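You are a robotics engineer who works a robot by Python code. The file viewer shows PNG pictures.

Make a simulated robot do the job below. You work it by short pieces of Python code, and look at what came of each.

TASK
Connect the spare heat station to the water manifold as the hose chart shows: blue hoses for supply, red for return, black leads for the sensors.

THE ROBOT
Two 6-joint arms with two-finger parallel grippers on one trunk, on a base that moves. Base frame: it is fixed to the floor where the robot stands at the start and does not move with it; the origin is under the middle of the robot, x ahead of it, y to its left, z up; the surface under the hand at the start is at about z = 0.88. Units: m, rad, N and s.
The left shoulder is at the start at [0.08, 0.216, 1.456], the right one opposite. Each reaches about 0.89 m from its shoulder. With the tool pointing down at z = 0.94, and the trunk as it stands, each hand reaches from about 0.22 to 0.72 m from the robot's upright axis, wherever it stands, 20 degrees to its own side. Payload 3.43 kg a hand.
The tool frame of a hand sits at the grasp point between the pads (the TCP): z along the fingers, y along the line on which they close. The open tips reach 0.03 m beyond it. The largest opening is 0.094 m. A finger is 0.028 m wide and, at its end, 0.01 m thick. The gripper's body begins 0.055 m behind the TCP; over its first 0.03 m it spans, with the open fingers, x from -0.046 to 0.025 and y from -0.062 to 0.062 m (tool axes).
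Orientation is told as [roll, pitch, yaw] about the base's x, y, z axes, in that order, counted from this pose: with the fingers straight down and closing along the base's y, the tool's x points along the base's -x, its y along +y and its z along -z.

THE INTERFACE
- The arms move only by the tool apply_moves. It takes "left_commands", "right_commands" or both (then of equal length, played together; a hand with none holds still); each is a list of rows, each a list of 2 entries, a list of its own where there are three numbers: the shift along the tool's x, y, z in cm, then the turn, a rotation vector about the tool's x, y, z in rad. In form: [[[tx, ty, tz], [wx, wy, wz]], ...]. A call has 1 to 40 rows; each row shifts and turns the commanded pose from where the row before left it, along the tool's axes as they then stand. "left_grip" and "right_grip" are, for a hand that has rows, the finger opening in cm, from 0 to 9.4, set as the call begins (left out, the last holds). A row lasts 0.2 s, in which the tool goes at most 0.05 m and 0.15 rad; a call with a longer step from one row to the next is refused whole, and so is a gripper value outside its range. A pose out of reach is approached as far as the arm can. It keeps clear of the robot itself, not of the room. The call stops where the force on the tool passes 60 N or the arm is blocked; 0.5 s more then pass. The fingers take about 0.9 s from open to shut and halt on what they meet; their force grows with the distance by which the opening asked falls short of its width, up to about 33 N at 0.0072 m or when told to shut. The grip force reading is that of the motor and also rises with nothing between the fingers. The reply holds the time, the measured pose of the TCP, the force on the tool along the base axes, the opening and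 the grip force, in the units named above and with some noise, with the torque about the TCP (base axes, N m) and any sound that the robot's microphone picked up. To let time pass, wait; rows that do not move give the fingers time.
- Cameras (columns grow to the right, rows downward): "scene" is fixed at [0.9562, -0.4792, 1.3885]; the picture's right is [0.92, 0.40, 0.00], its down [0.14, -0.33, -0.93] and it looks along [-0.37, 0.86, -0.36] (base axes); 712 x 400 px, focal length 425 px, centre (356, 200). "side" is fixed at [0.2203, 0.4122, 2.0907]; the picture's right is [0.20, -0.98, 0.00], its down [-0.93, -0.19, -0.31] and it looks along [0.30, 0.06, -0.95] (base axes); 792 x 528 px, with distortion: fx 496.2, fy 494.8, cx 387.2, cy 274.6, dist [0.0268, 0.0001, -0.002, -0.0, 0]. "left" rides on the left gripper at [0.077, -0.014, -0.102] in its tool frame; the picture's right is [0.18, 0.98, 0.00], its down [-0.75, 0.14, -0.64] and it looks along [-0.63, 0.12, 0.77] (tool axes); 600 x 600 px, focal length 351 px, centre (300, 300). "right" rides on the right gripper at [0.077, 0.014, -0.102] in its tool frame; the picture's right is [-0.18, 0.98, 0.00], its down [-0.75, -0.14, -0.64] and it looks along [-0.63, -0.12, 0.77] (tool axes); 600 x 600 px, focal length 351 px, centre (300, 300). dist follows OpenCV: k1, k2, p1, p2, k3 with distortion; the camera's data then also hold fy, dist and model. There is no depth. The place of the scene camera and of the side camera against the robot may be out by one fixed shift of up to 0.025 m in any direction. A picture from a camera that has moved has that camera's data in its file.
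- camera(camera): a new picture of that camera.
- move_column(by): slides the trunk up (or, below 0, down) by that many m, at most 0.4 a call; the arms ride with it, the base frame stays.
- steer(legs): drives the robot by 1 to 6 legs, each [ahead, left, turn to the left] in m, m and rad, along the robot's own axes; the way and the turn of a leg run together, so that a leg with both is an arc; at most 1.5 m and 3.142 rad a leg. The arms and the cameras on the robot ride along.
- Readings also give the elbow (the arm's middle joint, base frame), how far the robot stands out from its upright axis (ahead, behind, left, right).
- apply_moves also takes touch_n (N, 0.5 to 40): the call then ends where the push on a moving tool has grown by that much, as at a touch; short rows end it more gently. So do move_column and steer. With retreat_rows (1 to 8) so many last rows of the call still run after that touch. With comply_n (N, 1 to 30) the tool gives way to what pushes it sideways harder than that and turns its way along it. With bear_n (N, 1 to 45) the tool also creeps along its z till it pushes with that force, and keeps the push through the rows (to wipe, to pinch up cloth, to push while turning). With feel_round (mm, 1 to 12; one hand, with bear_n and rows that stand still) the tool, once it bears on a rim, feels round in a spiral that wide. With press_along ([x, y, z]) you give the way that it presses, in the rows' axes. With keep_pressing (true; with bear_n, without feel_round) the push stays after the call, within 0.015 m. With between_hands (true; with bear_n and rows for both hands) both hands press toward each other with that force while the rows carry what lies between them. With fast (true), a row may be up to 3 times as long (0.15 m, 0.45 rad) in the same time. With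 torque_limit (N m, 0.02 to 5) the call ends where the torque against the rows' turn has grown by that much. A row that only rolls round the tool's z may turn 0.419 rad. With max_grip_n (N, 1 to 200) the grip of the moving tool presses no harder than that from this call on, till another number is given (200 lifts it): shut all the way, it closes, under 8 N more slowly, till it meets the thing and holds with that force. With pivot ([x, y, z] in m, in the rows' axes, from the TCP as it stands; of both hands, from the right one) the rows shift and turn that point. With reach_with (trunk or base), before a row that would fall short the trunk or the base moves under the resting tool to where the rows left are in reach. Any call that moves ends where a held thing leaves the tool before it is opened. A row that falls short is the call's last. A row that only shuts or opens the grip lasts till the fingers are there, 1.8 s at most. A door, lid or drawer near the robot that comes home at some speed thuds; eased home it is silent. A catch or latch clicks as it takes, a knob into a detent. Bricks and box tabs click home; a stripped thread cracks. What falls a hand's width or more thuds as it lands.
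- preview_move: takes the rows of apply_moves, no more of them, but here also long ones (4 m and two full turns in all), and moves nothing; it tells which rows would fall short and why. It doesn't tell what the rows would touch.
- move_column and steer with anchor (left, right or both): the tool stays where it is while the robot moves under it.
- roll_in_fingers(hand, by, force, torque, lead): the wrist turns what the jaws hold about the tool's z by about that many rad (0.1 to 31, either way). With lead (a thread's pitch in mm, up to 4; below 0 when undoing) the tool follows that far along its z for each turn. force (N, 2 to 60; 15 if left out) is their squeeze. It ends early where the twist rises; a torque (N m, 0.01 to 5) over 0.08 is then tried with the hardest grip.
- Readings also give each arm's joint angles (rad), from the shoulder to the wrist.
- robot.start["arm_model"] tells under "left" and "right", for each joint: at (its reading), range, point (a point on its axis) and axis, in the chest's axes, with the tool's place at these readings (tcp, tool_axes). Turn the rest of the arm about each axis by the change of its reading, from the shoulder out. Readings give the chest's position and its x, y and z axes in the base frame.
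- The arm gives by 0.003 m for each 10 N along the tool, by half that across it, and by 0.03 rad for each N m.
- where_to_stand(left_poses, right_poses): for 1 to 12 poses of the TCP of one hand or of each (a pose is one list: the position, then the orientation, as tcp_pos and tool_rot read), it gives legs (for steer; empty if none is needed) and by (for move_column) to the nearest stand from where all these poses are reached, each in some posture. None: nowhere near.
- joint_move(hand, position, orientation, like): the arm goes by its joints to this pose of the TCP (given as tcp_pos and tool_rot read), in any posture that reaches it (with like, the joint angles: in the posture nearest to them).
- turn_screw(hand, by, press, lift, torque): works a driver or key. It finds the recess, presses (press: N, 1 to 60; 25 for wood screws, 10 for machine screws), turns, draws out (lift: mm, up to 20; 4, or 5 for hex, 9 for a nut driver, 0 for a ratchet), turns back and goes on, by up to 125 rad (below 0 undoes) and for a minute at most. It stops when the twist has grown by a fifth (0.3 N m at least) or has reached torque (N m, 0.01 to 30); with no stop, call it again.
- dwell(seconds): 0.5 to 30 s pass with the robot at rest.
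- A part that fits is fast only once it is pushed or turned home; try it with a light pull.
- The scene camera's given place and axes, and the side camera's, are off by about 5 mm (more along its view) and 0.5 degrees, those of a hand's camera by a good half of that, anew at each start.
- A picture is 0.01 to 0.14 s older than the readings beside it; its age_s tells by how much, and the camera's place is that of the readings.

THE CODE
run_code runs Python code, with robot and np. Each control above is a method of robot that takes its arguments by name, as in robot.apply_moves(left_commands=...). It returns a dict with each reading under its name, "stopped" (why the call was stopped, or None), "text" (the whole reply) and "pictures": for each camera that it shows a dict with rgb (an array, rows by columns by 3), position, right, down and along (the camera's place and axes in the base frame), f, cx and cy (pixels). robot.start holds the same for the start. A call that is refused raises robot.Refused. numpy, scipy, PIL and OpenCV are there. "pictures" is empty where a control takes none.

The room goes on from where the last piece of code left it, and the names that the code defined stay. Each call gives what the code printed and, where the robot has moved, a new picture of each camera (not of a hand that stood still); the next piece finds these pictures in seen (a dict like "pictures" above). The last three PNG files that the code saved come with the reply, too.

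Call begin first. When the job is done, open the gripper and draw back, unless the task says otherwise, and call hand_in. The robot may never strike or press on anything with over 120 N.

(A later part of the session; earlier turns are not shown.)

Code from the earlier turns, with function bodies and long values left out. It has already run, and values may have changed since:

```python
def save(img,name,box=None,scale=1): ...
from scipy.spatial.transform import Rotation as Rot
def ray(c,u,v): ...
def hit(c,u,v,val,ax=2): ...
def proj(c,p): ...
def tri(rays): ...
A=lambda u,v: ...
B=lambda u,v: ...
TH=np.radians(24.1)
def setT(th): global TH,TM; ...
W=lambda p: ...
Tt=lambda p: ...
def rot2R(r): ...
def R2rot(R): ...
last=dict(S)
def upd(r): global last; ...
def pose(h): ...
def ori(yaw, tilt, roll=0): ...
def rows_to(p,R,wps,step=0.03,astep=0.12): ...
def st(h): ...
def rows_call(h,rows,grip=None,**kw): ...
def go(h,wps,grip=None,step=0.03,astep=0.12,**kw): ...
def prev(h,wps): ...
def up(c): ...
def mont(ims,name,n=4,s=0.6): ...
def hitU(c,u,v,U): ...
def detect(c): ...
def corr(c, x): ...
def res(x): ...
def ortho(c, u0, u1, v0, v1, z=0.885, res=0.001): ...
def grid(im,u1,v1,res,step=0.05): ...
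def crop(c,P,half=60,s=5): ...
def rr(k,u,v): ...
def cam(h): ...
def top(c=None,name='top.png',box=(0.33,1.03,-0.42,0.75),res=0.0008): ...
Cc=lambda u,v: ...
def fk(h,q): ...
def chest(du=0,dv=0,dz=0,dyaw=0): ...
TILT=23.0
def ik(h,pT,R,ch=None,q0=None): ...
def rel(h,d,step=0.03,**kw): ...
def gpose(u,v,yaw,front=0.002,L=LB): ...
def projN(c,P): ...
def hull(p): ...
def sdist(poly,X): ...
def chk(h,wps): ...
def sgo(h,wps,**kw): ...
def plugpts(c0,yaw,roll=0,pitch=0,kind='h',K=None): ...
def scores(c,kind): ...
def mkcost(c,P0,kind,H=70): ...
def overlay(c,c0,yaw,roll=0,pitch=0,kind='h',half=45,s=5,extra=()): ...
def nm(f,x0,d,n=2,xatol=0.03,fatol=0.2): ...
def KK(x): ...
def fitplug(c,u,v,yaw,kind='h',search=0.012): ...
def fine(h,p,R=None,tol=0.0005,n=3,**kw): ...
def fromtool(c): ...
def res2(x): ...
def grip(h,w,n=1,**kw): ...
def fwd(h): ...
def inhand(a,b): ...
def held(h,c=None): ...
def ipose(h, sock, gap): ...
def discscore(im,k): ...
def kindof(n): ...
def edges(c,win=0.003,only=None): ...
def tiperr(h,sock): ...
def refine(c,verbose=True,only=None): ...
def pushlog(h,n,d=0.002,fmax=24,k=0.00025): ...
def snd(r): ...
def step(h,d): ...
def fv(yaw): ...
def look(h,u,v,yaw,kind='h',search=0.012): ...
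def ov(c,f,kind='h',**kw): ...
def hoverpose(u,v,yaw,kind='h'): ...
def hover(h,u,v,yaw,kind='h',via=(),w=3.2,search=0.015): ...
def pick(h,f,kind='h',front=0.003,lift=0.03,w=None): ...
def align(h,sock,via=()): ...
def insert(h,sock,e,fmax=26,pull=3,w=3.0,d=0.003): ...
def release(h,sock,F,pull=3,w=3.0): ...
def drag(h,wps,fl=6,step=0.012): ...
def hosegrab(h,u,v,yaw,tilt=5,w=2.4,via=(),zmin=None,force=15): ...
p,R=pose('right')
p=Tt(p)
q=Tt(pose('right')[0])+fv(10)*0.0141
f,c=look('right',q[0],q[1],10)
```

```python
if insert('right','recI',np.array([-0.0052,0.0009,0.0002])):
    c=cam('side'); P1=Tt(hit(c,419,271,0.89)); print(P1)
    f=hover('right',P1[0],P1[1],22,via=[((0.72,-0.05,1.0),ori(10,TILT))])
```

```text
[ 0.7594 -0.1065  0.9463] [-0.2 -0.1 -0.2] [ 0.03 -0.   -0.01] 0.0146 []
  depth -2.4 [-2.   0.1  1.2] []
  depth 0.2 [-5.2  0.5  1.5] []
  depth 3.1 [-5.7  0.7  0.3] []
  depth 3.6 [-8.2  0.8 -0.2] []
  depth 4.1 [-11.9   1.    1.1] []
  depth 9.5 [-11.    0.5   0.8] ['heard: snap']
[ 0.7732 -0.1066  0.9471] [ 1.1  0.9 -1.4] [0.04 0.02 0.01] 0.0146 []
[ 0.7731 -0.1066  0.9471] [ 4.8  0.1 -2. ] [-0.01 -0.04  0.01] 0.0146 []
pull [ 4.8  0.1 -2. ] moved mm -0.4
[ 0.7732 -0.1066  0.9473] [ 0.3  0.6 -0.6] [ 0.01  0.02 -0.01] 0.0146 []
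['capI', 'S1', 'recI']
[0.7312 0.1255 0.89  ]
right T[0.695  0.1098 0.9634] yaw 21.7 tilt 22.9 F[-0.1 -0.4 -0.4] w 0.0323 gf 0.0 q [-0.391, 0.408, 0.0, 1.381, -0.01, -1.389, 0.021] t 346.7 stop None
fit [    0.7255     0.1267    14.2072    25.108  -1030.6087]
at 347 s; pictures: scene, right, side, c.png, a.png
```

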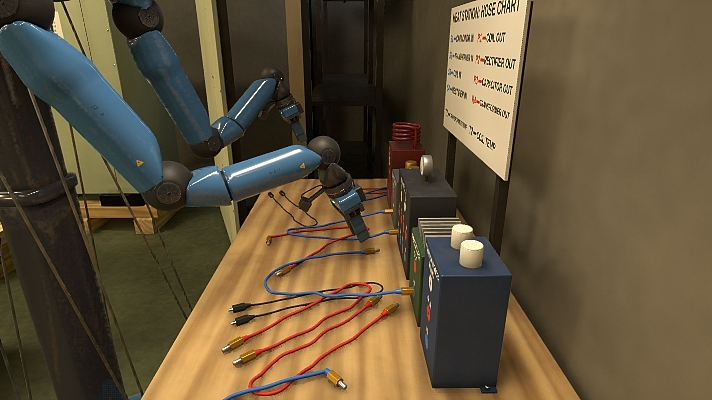

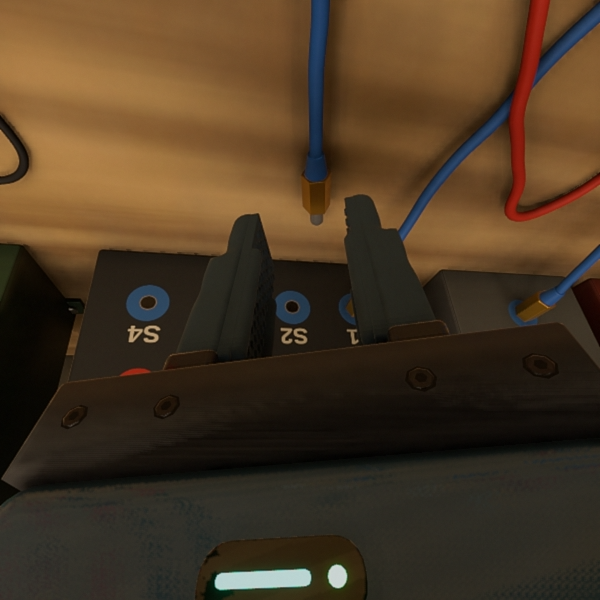

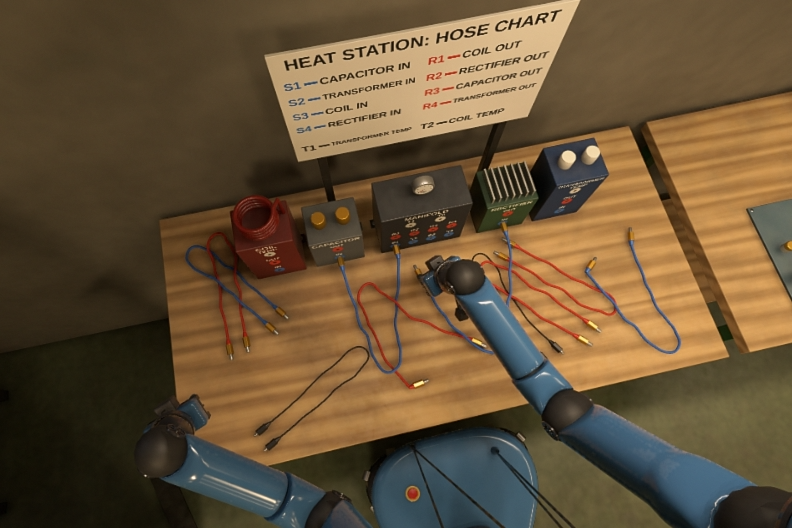

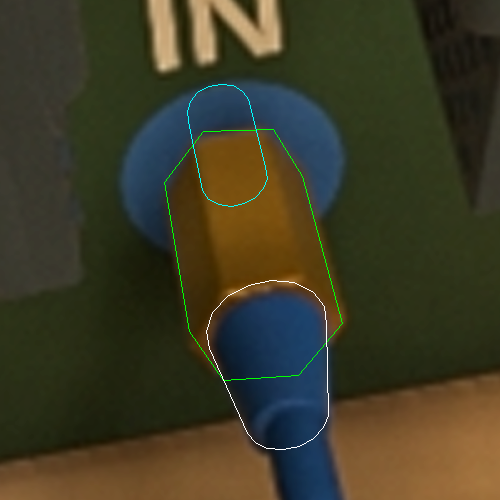

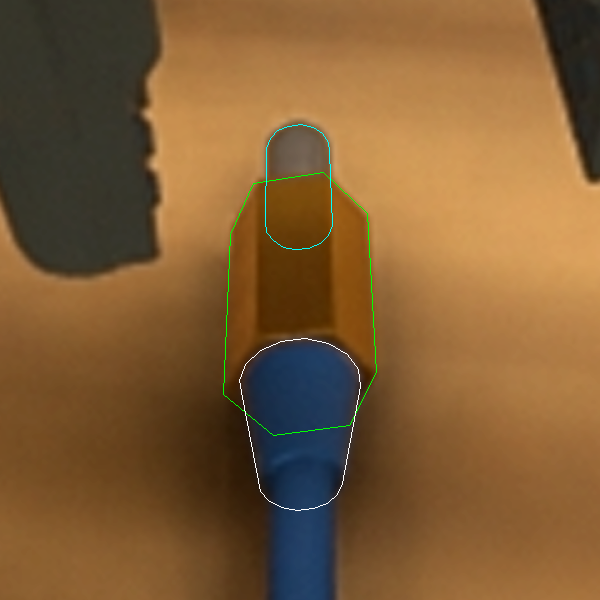

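```python
def do(h,f,sock,kind='h',via=(),w=None,**kw):
    if f[4]>-350: print('poor fit'); return False
    if not pick(h,f,kind,w=w): return False
    if not 0.010<last[h+'_width']<0.0165: print('odd width'); return False
    e=align(h,sock,via)
    if np.abs(e[1:]).max()>0.002: print('off'); return False
    return insert(h,sock,e,**kw)
if do('right',f,'S4'):
    sgo('right',[((0.66,-0.1,1.04),ori(0,TILT)),((0.56,-0.45,1.08),ori(-20,TILT))]); top(box=(0.33,0.85,-0.5,0.45),res=0.0007)
```

```text
fit [    0.7255     0.1283    14.7585    29.6874 -1167.5802]
STOP stopped in row 8 (right hand): the force on the tool changed by as much as was asked; the commanded pose now lies on the row's line, as far along as the tool got
touch z 0.9123
front margin mm 1.2 lateral -0.5 b -23.0 yaw 14.9
right T[0.7122 0.1241 0.9431] yaw 14.4 tilt 23.3 F[-0.3  0.5  0.3] w 0.0146 gf 33.6 q [-0.426, 0.475, 0.0, 1.211, -0.077, -1.288, 0.188] t 354.5 stop None
right T[0.7467 0.0348 0.9446] yaw 0.2 tilt 22.9 F[-1.   0.9  0. ] w 0.0146 gf 33.1 q [-0.276, 0.497, 0.0, 1.182, -0.11, -1.295, 0.293] t 357.1 stop None
refine [-0.2   0.62  0.4 ] [-0.04  0.4   0.36  0.06] {'S1': 13, 'S2': 47, 'S3': 47, 'S4': 18, 'recI': 22} rms 0.4
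tip-socket mm [-17.74   0.34  -0.6 ] yaw -0.0 pitch -0.2
refine [-0.33 -0.17  0.48] [-0.07 -0.21  0.79  0.04] {'S2': 47, 'S3': 48, 'S4': 11, 'recI': 21} rms 0.81
tip-socket mm [-4.66  0.21  0.13] yaw 0.0 pitch -0.2
[0.7612 0.0352 0.9463] [-0.2 -0.1 -0.2] [ 0.02 -0.03  0.  ] 0.0146 []
  depth -0.4 [-1.4 -0.3  0.8] []
  depth 0.4 [-4.2 -0.2  1.3] []
  depth 3.3 [-3.2  0.   1.1] []
  depth 5.8 [-7.  -0.2  1.8] []
  depth 6.7 [-11.8  -0.6   1. ] []
  depth 11.0 [-10.7  -0.3   0.5] ['heard: snap']
[0.7747 0.0339 0.9465] [-1.3 -0.7  0.4] [-0.07  0.01 -0.04] 0.0146 []
[0.773  0.0346 0.946 ] [ 5.4 -0.5 -1. ] [ 0.01 -0.13 -0.04] 0.0146 []
pull [ 5.4 -0.5 -1. ] moved mm -2.0
[0.7731 0.0346 0.9463] [ 0.1 -0.5 -1.2] [-0.01  0.05  0.01] 0.0146 []
['capI', 'S1', 'recI', 'S4']
SHORT 0.004427277299315617 time_s: 377.3
left_tcp_pos: [0.1866, 0.8066, 1.0797]
left_tool_rot: [0.0, -0.408, 0.767]
left_force: [-0.4, -0.1, 0.4]
left_moment: [0.03, 0.01, 0.02]
left_width: 0.0234
left_gripper_force: 0.1
left_joint angles: [0.864, 0.29, 0.0, 1.953, 0.209, -1.88, -0.424]
left_elbow: [0.0523, 0.4858, 1.103]
right_tcp_pos: [0.6977, -0.185, 1.0781]
right_tool_rot: [0.006, -0.407, 0.073]
right_force: [0.4, 0.8,
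at 377 s; pictures: scene, right, side, b.png, c.png, top.png
```

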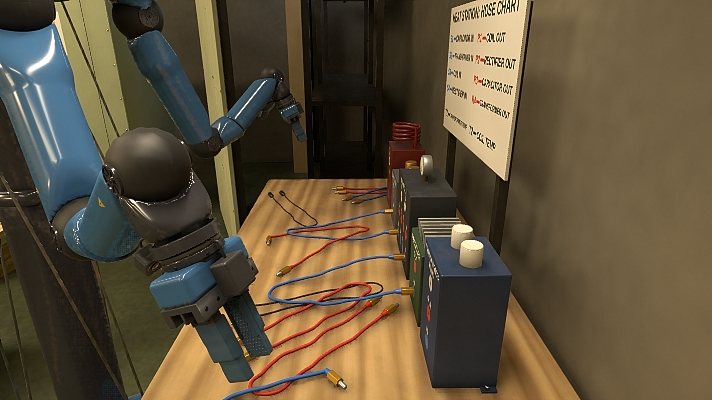

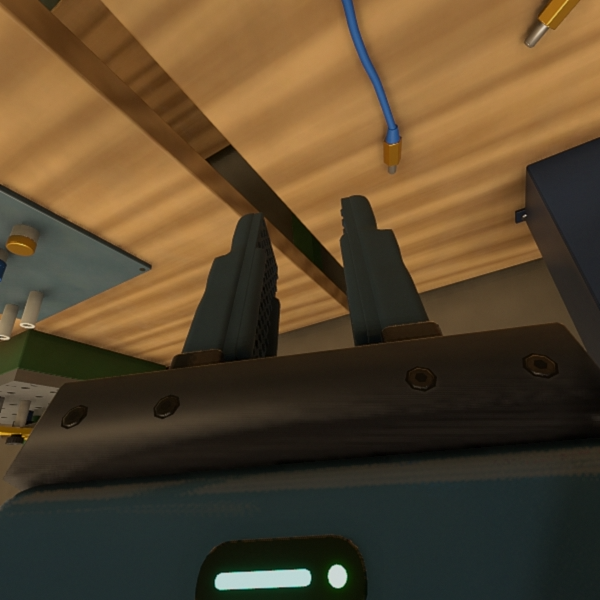

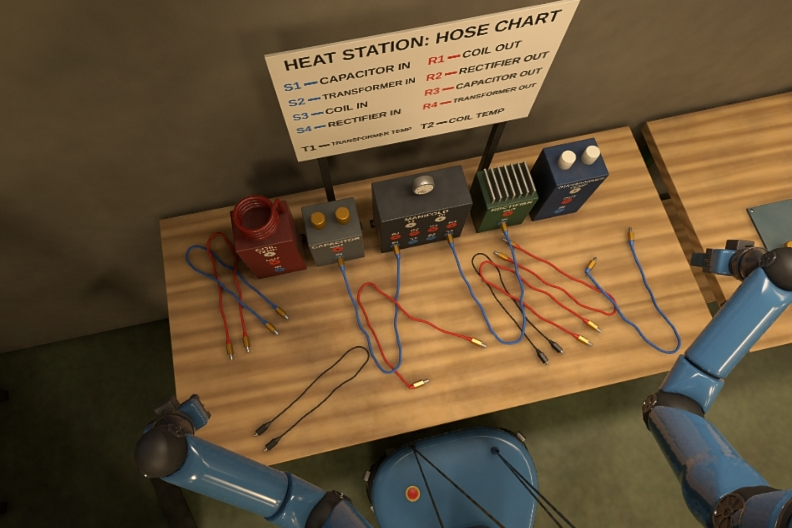

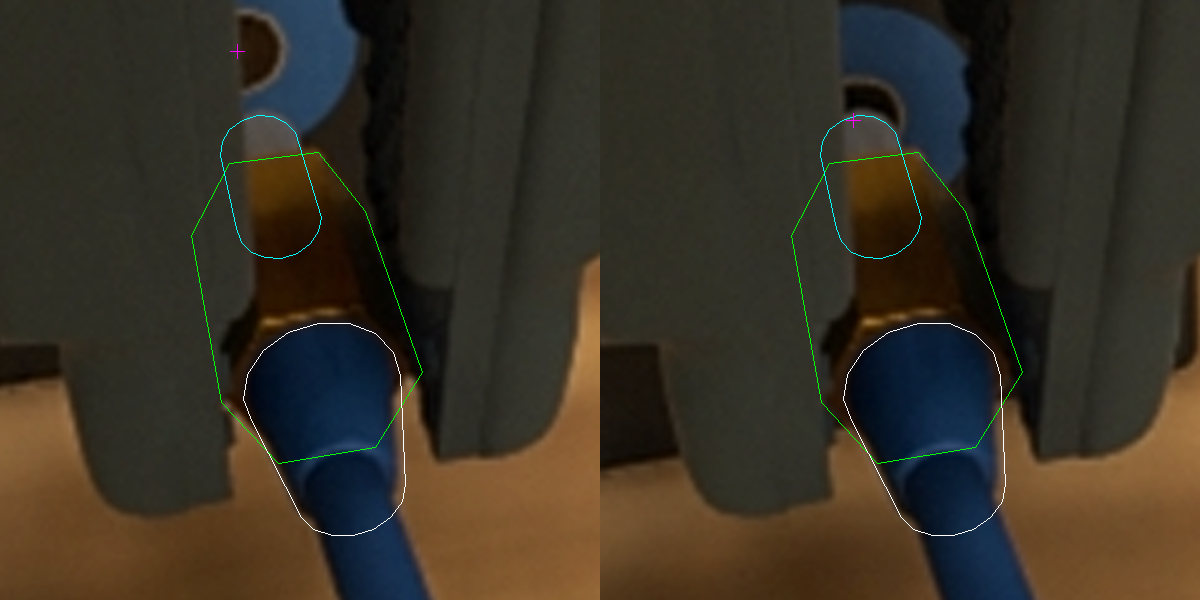

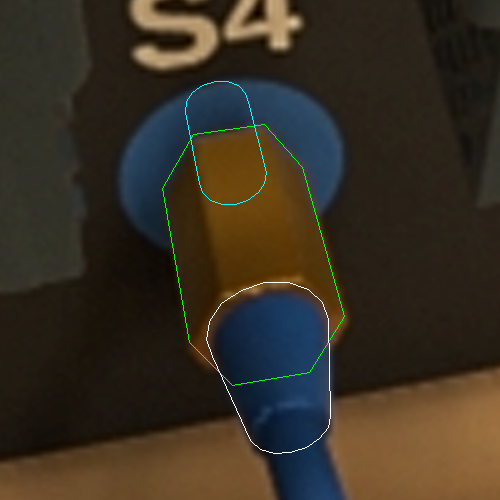

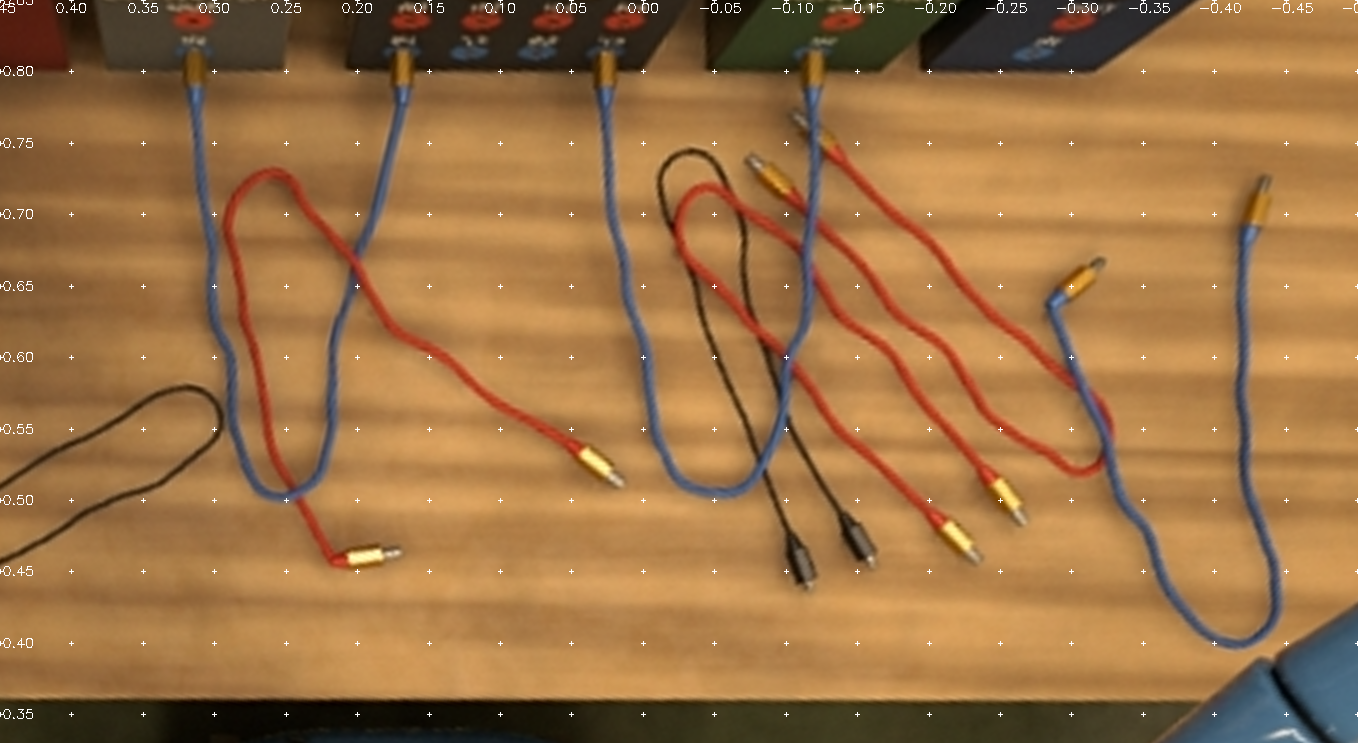

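```python
f=hover('right',0.651,-0.308,-52,via=[((0.58,-0.33,1.02),ori(-45,TILT))])
via=[((0.64,-0.28,1.06),ori(-40,TILT)),((0.66,-0.22,1.18),ori(-10,35)),((0.68,-0.05,1.15),ori(15,32)),((0.71,0.10,1.02),ori(10,TILT))]
if do('right',f,'S2',via=via):
    sgo('right',[((0.66,0.0,1.04),ori(0,TILT)),((0.52,-0.45,1.10),ori(-20,TILT))]); top(box=(0.33,0.85,-0.5,0.45),res=0.0007)
```

```text
right T[ 0.626  -0.2773  0.9647] yaw -52.0 tilt 22.9 F[1.1 0.4 0.2] w 0.0315 gf 0.2 q [0.244, 0.216, 0.0, 1.667, -0.25, -1.567, 0.63] t 379.8 stop None
fit [   0.6516   -0.3008  -48.1115  -23.6303 -957.5158]
fit [    0.6504    -0.3007   -49.0679   -22.8047 -1077.3948]
STOP stopped in row 8 (right hand): the force on the tool changed by as much as was asked; the commanded pose now lies on the row's line, as far along as the tool got
touch z 0.914
front margin mm 1.1 lateral 0.8 b -22.9 yaw -51.5
right T[ 0.6417 -0.2893  0.9434] yaw -49.3 tilt 23.1 F[ 0.6  0.7 -0.7] w 0.0146 gf 32.9 q [0.272, 0.246, 0.0, 1.557, -0.218, -1.464, 0.583] t 387.6 stop None
right T[0.7446 0.1263 0.9451] yaw 0.3 tilt 23.1 F[-0.3 -0.6 -0.6] w 0.0146 gf 33.1 q [-0.436, 0.609, 0.0, 0.993, -0.178, -1.239, 0.466] t 397.8 stop None
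refine [-0.08  0.44  0.96] [-0.4   0.23  0.48  0.04] {'S1': 26, 'S2': 16, 'S3': 10, 'S4': 23} rms 0.71
tip-socket mm [-19.22   0.59  -0.31] yaw 0.3 pitch 0.1
refine [-0.19  0.24 -0.02] [0.14 0.1  0.82 0.05] {'S1': 25, 'S2': 10, 'S3': 23, 'S4': 22} rms 0.88
tip-socket mm [-4.4  -0.11 -0.11] yaw 0.4 pitch 0.1
[0.7623 0.1267 0.9444] [-0.8 -0.2  0.5] [-0.02 -0.    0.01] 0.0146 []
  depth -0.4 [-2.2 -0.7  0.7] []
  depth 1.2 [-5.3 -0.8  2.2] []
  depth 4.9 [-5.1 -0.3  1.6] []
  depth 4.6 [-9.9 -0.5  2.1] []
  depth 7.4 [-13.2  -0.7   1.8] []
  depth 11.2 [-10.6  -1.4   0.7] ['heard: snap']
[0.775  0.1258 0.9456] [-1.  -2.  -1.1] [-0.06  0.1  -0.01] 0.0146 []
[0.7748 0.1258 0.9456] [ 2.9 -2.8 -2. ] [-0.03  0.01 -0.07] 0.0146 []
[0.7747 0.126  0.9453] [ 6.3 -2.4 -0.9] [-0.07 -0.08 -0.07] 0.0146 []
pull [ 6.3 -2.4 -0.9] moved mm -0.5
[0.7747 0.1261 0.9455] [ 1.  -3.1 -0.3] [-0.09 -0.06 -0.07] 0.0146 []
['capI', 'S1', 'recI', 'S4', 'S2']
at 420 s; pictures: scene, right, side, b.png, c.png, top.png
```

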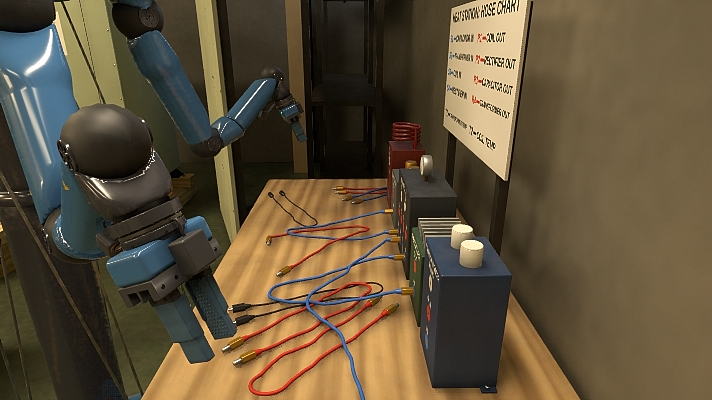

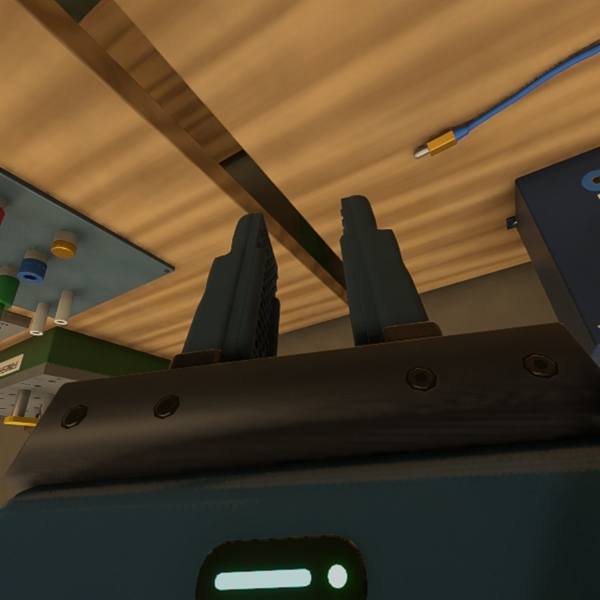

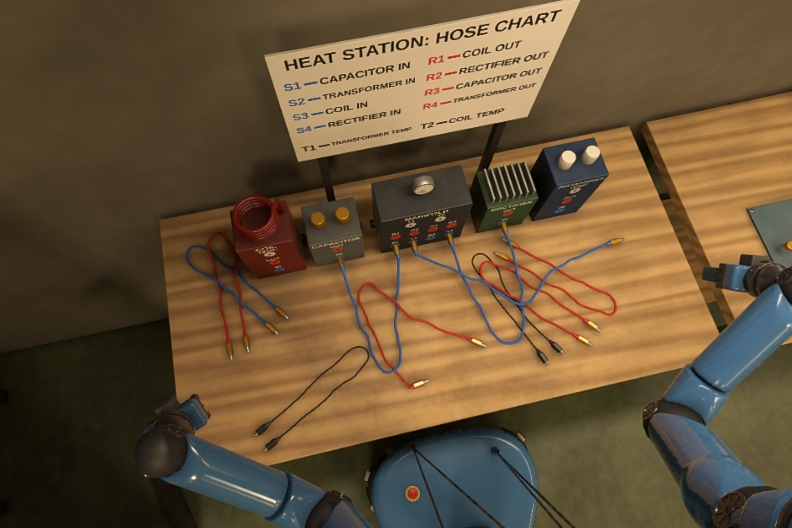

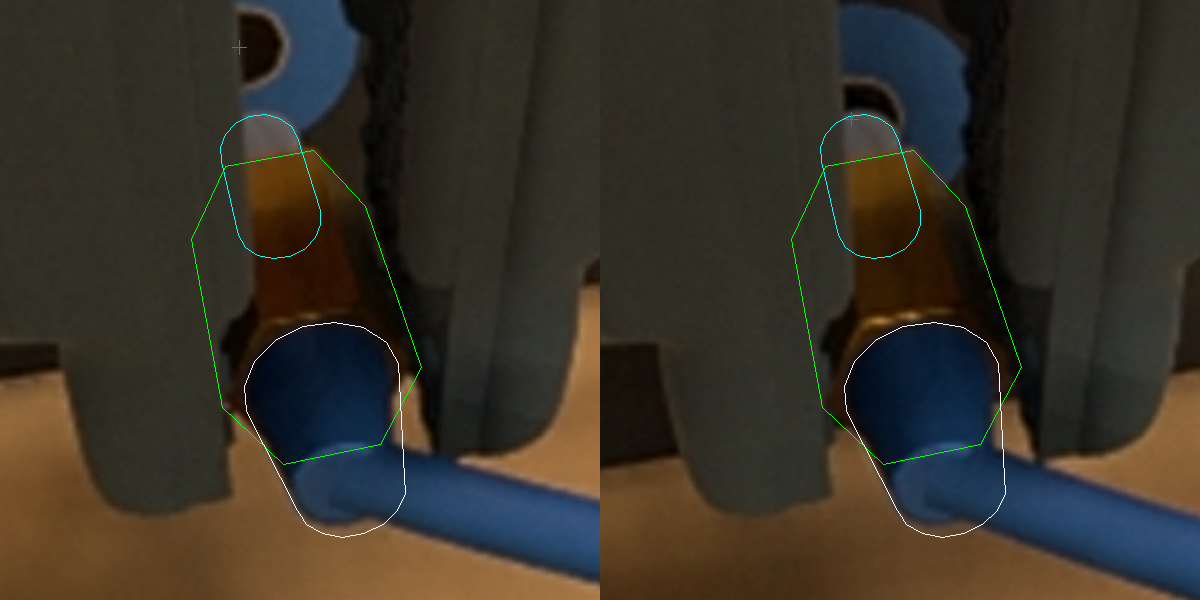

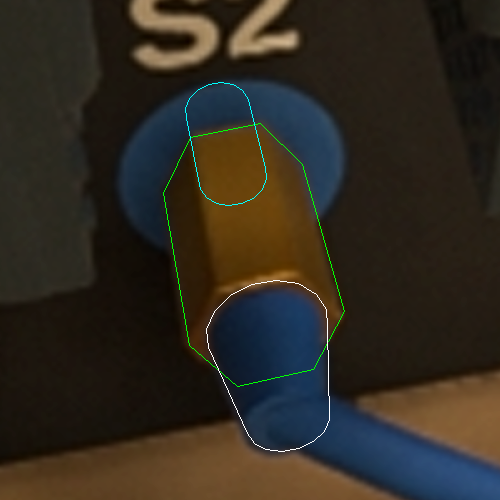

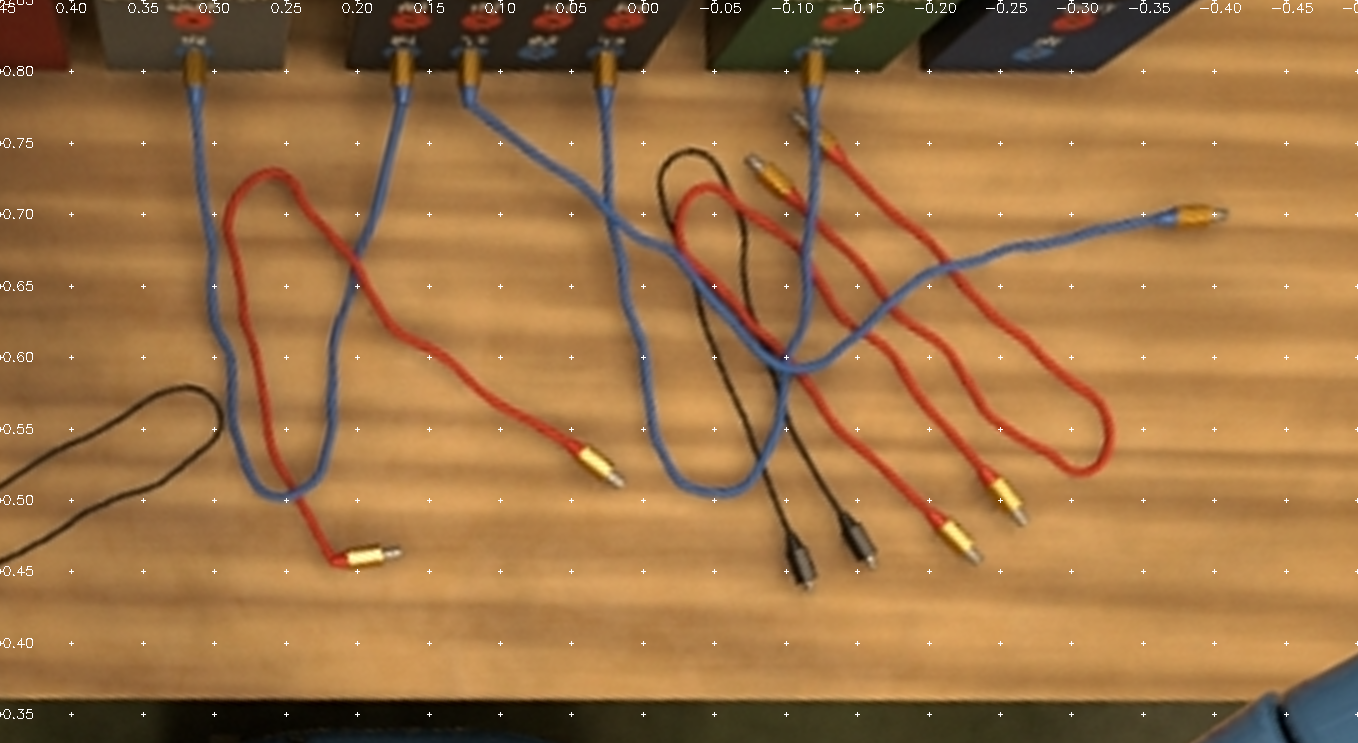

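```python
f=hover('right',0.697,-0.382,-88,via=[((0.64,-0.36,1.03),ori(-70,TILT))])
via=[((0.70,-0.33,0.99),ori(-50,TILT)),((0.70,-0.27,0.98),ori(-10,TILT))]
if do('right',f,'trI',via=via):
    sgo('right',[((0.66,-0.3,1.04),ori(0,TILT)),((0.52,-0.45,1.10),ori(-20,TILT))]); top()
```

```text
right T[ 0.6944 -0.3428  0.9636] yaw -87.9 tilt 23.3 F[-1.5 -0.2  1. ] w 0.0314 gf 0.0 q [0.281, 0.585, 0.0, 1.089, -0.386, -1.548, 1.244] t 422.6 stop None
fit [   0.6997   -0.379   -86.4336   12.3914 -787.0388]
fit [    0.6999    -0.3791   -86.5817   -19.0786 -1229.6617]
STOP stopped in row 8 (right hand): the force on the tool changed by as much as was asked; the commanded pose now lies on the row's line, as far along as the tool got
touch z 0.9144
front margin mm 2.8 lateral -0.4 b -22.9 yaw -88.0
right T[ 0.6998 -0.3654  0.9431] yaw -86.7 tilt 22.8 F[-0.9  0.2 -1.2] w 0.0145 gf 33.3 q [0.321, 0.62, 0.0, 0.969, -0.372, -1.44, 1.22] t 430.1 stop None
right T[ 0.7454 -0.2582  0.9443] yaw 0.4 tilt 22.8 F[-0.7 -0.4 -0.2] w 0.0145 gf 32.9 q [0.286, 0.492, 0.0, 1.19, 0.108, -1.299, -0.295] t 434.4 stop None
refine [ 0.05 -0.63  0.38] [-0.21 -0.32  0.01 -0.03] {'trI': 13} rms 0.57
tip-socket mm [-16.72  -0.6   -0.89] yaw 0.3 pitch -0.3
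refine [-0.36 -1.44 -0.2 ] [ 0.09 -0.78 -0.04 -0.03] {'trI': 12} rms 1.25
tip-socket mm [-5.89  0.3   0.28] yaw 0.3 pitch -0.2
[ 0.7586 -0.2554  0.9463] [ 0.1 -0.1 -0.7] [-0.    0.02 -0.02] 0.0145 []
  depth -0.5 [-0.6  0.   0.4] []
  depth 1.2 [-2.2 -0.   1.2] []
  depth 5.2 [-5.3  0.1  0.6] []
  depth 7.5 [-5.3 -0.1 -0.9] []
  depth 8.2 [-9.2  0.   1.5] []
  depth 8.5 [-13.6   0.1   0. ] []
  depth 12.3 [-10.4  -0.9  -1.5] ['heard: snap']
[ 0.773  -0.2568  0.9458] [-0.5  0.  -1.6] [ 0.03  0.06 -0.01] 0.0145 []
[ 0.7728 -0.257   0.9459] [ 4.4  1.3 -2.2] [ 0.03 -0.05  0.07] 0.0145 []
pull [ 4.4  1.3 -2.2] moved mm -0.5
[ 0.7729 -0.257   0.946 ] [ 1.8  2.1 -1.9] [ 0.05 -0.02  0.08] 0.0145 []
['capI', 'S1', 'recI', 'S4', 'S2', 'trI']
at 455 s; pictures: scene, right, side, b.png, c.png, top.png
```

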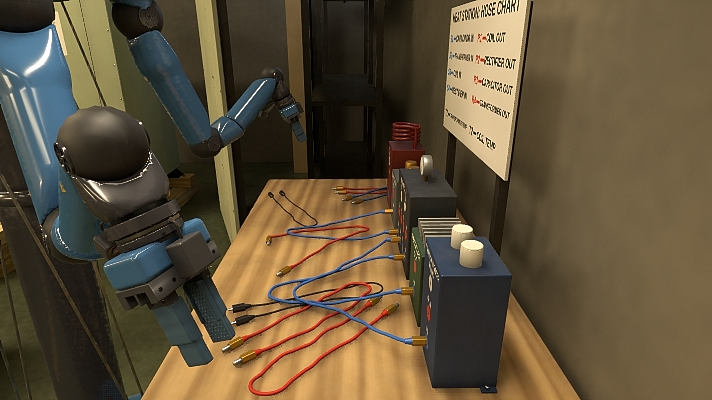

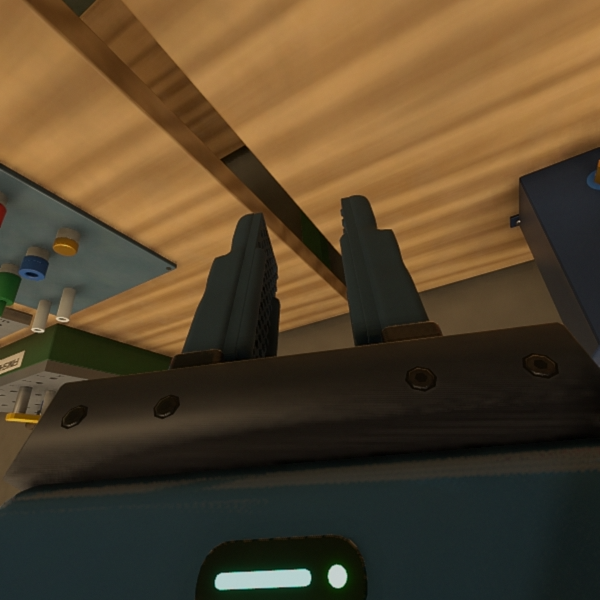

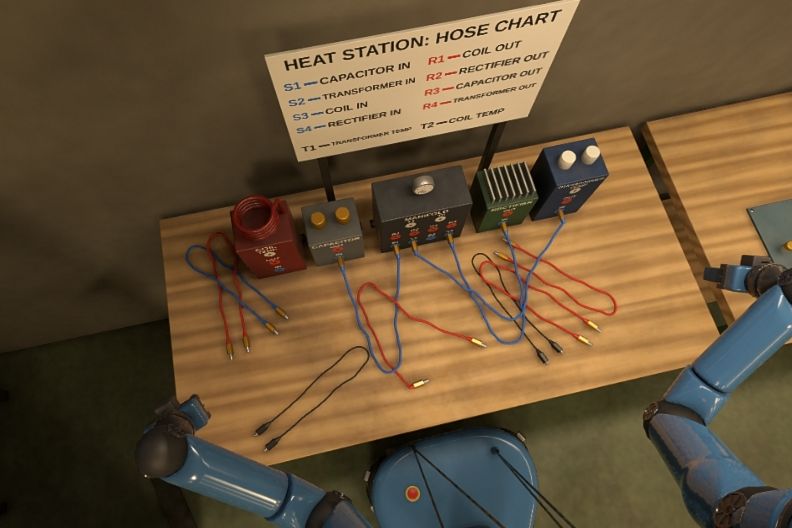

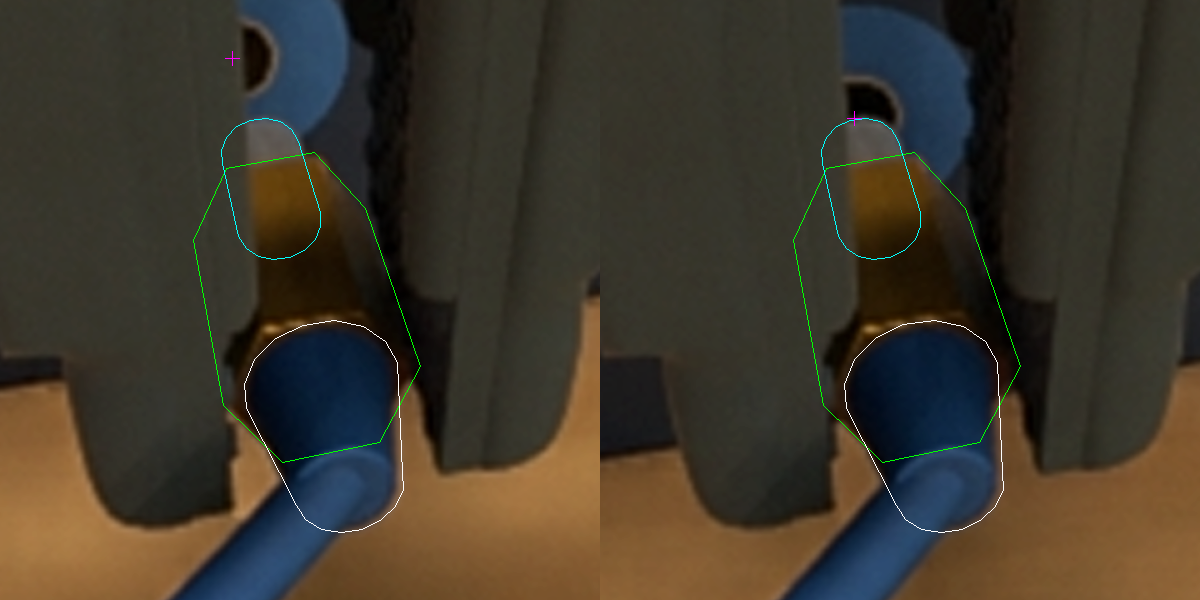

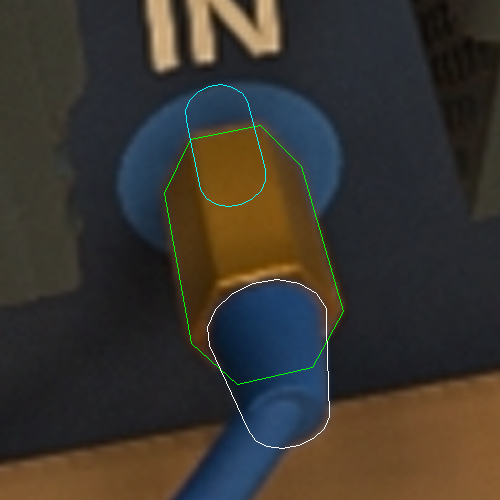

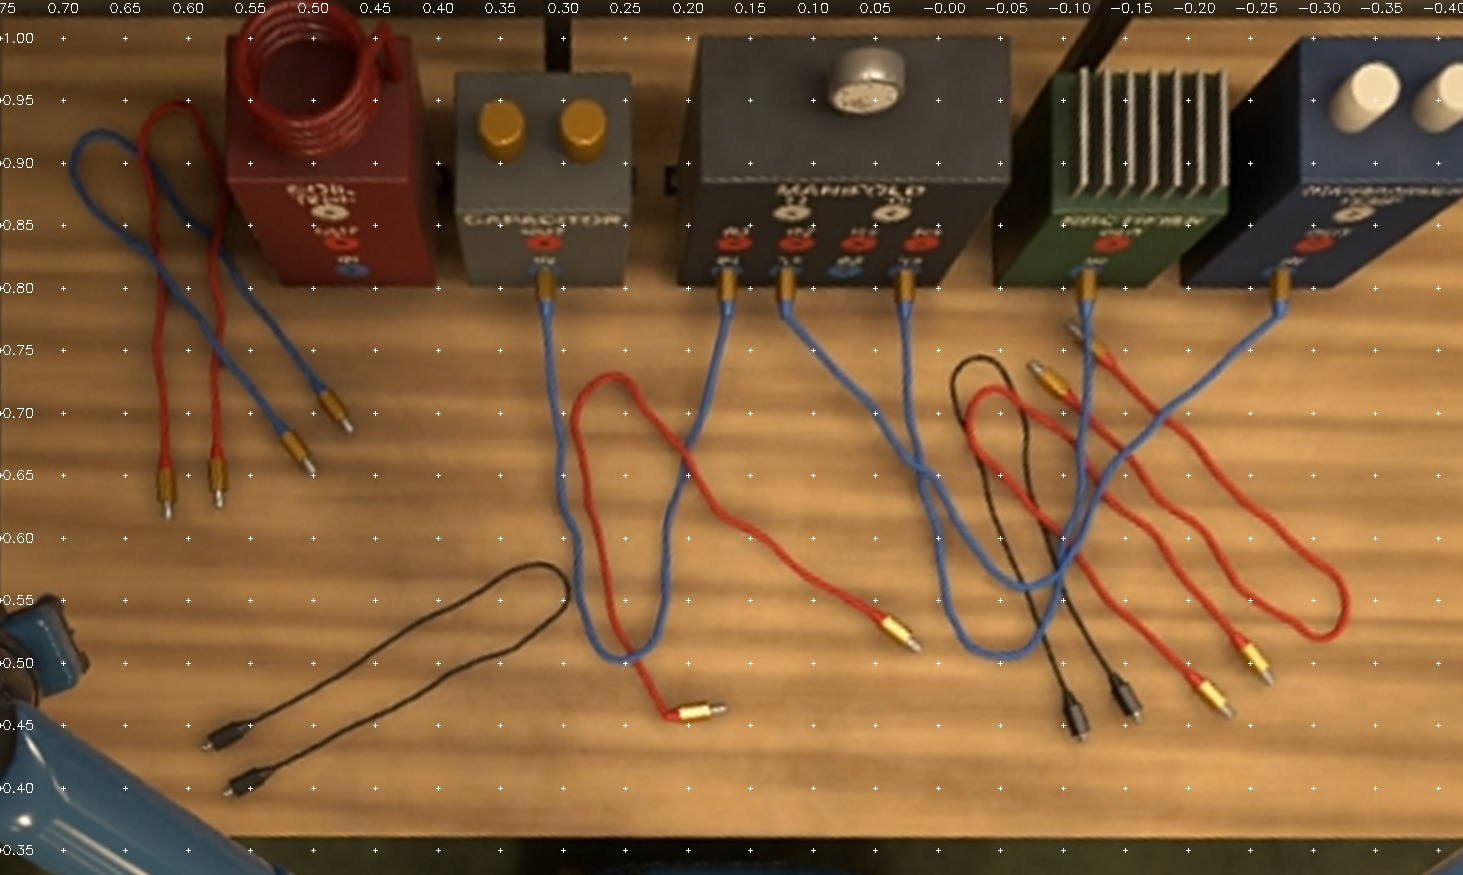

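```python
ok=hosegrab('left',0.728,0.259,-88,tilt=8,via=[((0.60,0.45,1.05),ori(-30,20))])
if ok:
    w1=[((0.725,0.26,1.0),ori(-88,15)),((0.70,0.25,1.12),ori(-70,30)),((0.64,0.24,1.29),ori(-30,55))]
    print(prev('left',w1)); drag('left',w1); upd(robot.dwell(seconds=3)); st('left')
```

```text
STOP stopped in row 9 (left hand): the force on the tool changed by as much as was asked; the commanded pose now lies on the row's line, as far along as the tool got
left T[0.7291 0.2622 0.9108] yaw -88.3 tilt 8.0 F[-0.8 -0.7 -0.1] w 0.0056 gf 27.7 q [-0.056, 0.679, 0.0, 0.808, 0.14, -1.48, -1.506] t 465.5 stop None
every row is in reach
left T[0.6374 0.2396 1.2904] yaw -29.8 tilt 55.4 F[-0.1 -0.3 -0.4] w 0.0054 gf 16.0 q [0.009, 0.429, 0.0, 2.351, 0.454, -1.855, -0.192] t 478.7 stop None
at 479 s; pictures: scene, left, side, a.png
```

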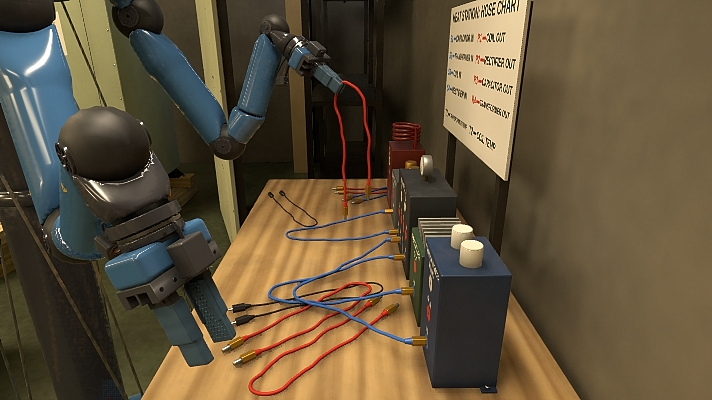

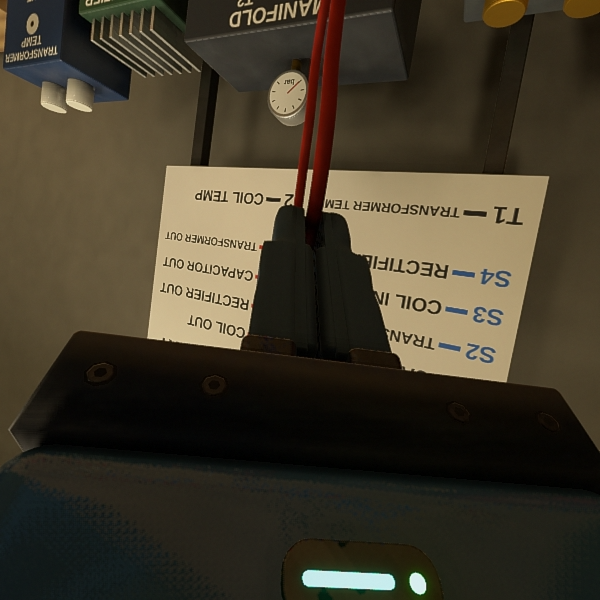

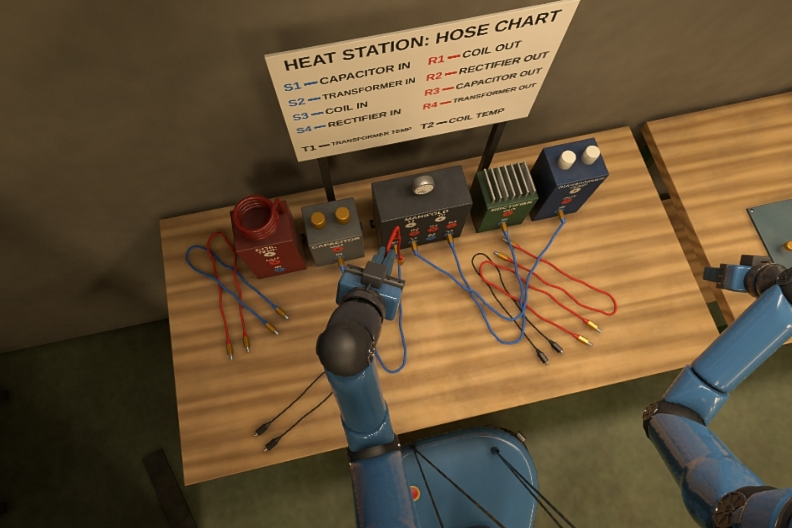

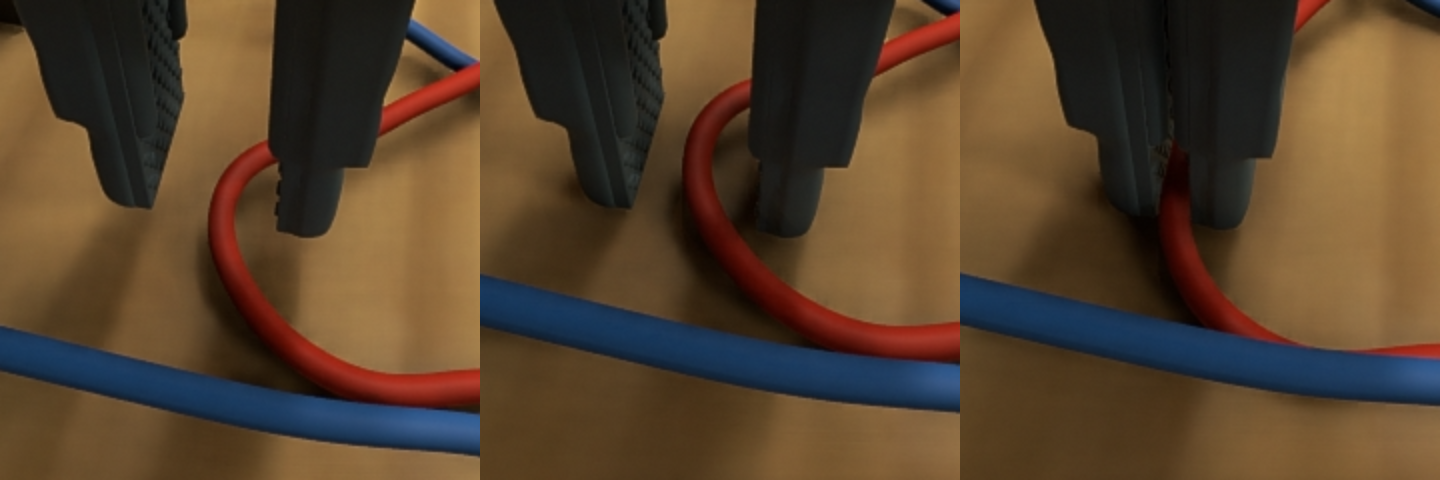

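```python
w1=[((0.55,0.10,1.28),ori(-30,55)),((0.42,0.03,1.27),ori(-20,55))]
w2=[((0.42,0.03,1.21),ori(-15,50)),((0.42,0.08,1.16),ori(-10,45)),((0.425,0.18,1.07),ori(0,35)),((0.43,0.26,0.98),ori(0,22)),((0.435,0.31,0.935),ori(0,12)),((0.435,0.345,0.92),ori(0,10))]
print(prev('left',w1+w2))
for du,dz in((0,0.07),(-0.1,0),(-0.1,0.07)):
    print(du,dz,[ (round(ik('left',p,R,chest(du,0,dz))[1]*1e3),round(ik('left',p,R,chest(du,0,dz))[2],2)) for p,R in w1+w2])
```

```text
left hand would fall short: row 2, 3, 4, 5 (row 2: joint 3 at its end (1 is at the shoulder); short by 0.122 m and 0.14 rad; another posture of the arm reaches the last pose; with reach_with the robot looks for a place from which the rows are in reach)
0 0.07 [(0, np.float64(0.11)), (0, np.float64(0.04)), (0, np.float64(0.16)), (0, np.float64(0.16)), (0, np.float64(0.23)), (0, np.float64(0.43)), (0, np.float64(0.59)), (0, np.float64(0.59))]
-0.1 0 [(0, np.float64(0.29)), (0, np.float64(0.14)), (0, np.float64(0.23)), (0, np.float64(0.21)), (0, np.float64(0.26)), (0, np.float64(0.39)), (0, np.float64(0.34)), (0, np.float64(0.34))]
-0.1 0.07 [(0, np.float64(0.4)), (0, np.float64(0.21)), (0, np.float64(0.32)), (0, np.float64(0.33)), (0, np.float64(0.42)), (0, np.float64(0.61)), (0, np.float64(0.55)), (0, np.float64(0.56))]
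at 483 s; pictures: scene, side
```

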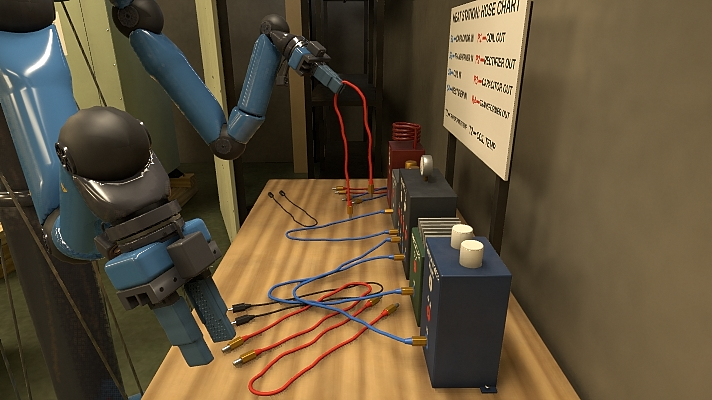

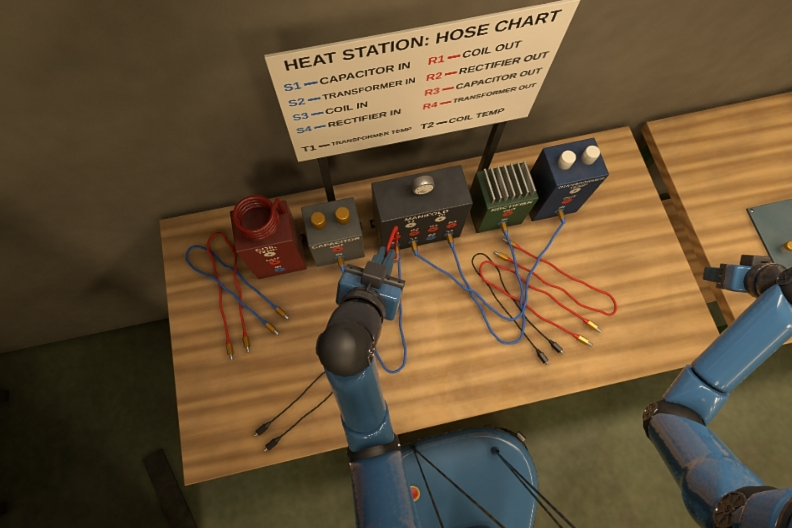

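```python
def base(u,v):
    b=Tt([*last['robot x, y, heading'][:2],0]); a=last['robot x, y, heading'][2]
    d=Rot.from_euler('z',-a).as_matrix()@W([u-b[0],v-b[1],0])
    r=upd(robot.steer(legs=[[float(d[0]),float(d[1]),float(TH+0.003-a)]]))
    print('base',Tt([*last['robot x, y, heading'][:2],0]),last['robot x, y, heading'][2],r['stopped'],snd(r)); return r
base(-0.04,0.10)
w1=[((0.42,0.03,1.275),ori(-20,55))]
sgo('left',w1,step=0.008,astep=0.05); upd(robot.dwell(seconds=15)); st('left')
c=cam('scene'); save(c['rgb'],'a.png',(160,60,420,340),3)
```

```text
base [-0.0424  0.1019  0.    ] 0.425 None []
left T[0.4211 0.0304 1.2748] yaw -20.2 tilt 54.9 F[ 0.5 -0.7 -0.9] w 0.0054 gf 16.8 q [-0.796, 0.372, 0.0, 2.381, -0.367, -1.826, 0.173] t 510.1 stop None
at 511 s; pictures: scene, right, left, side, a.png
```

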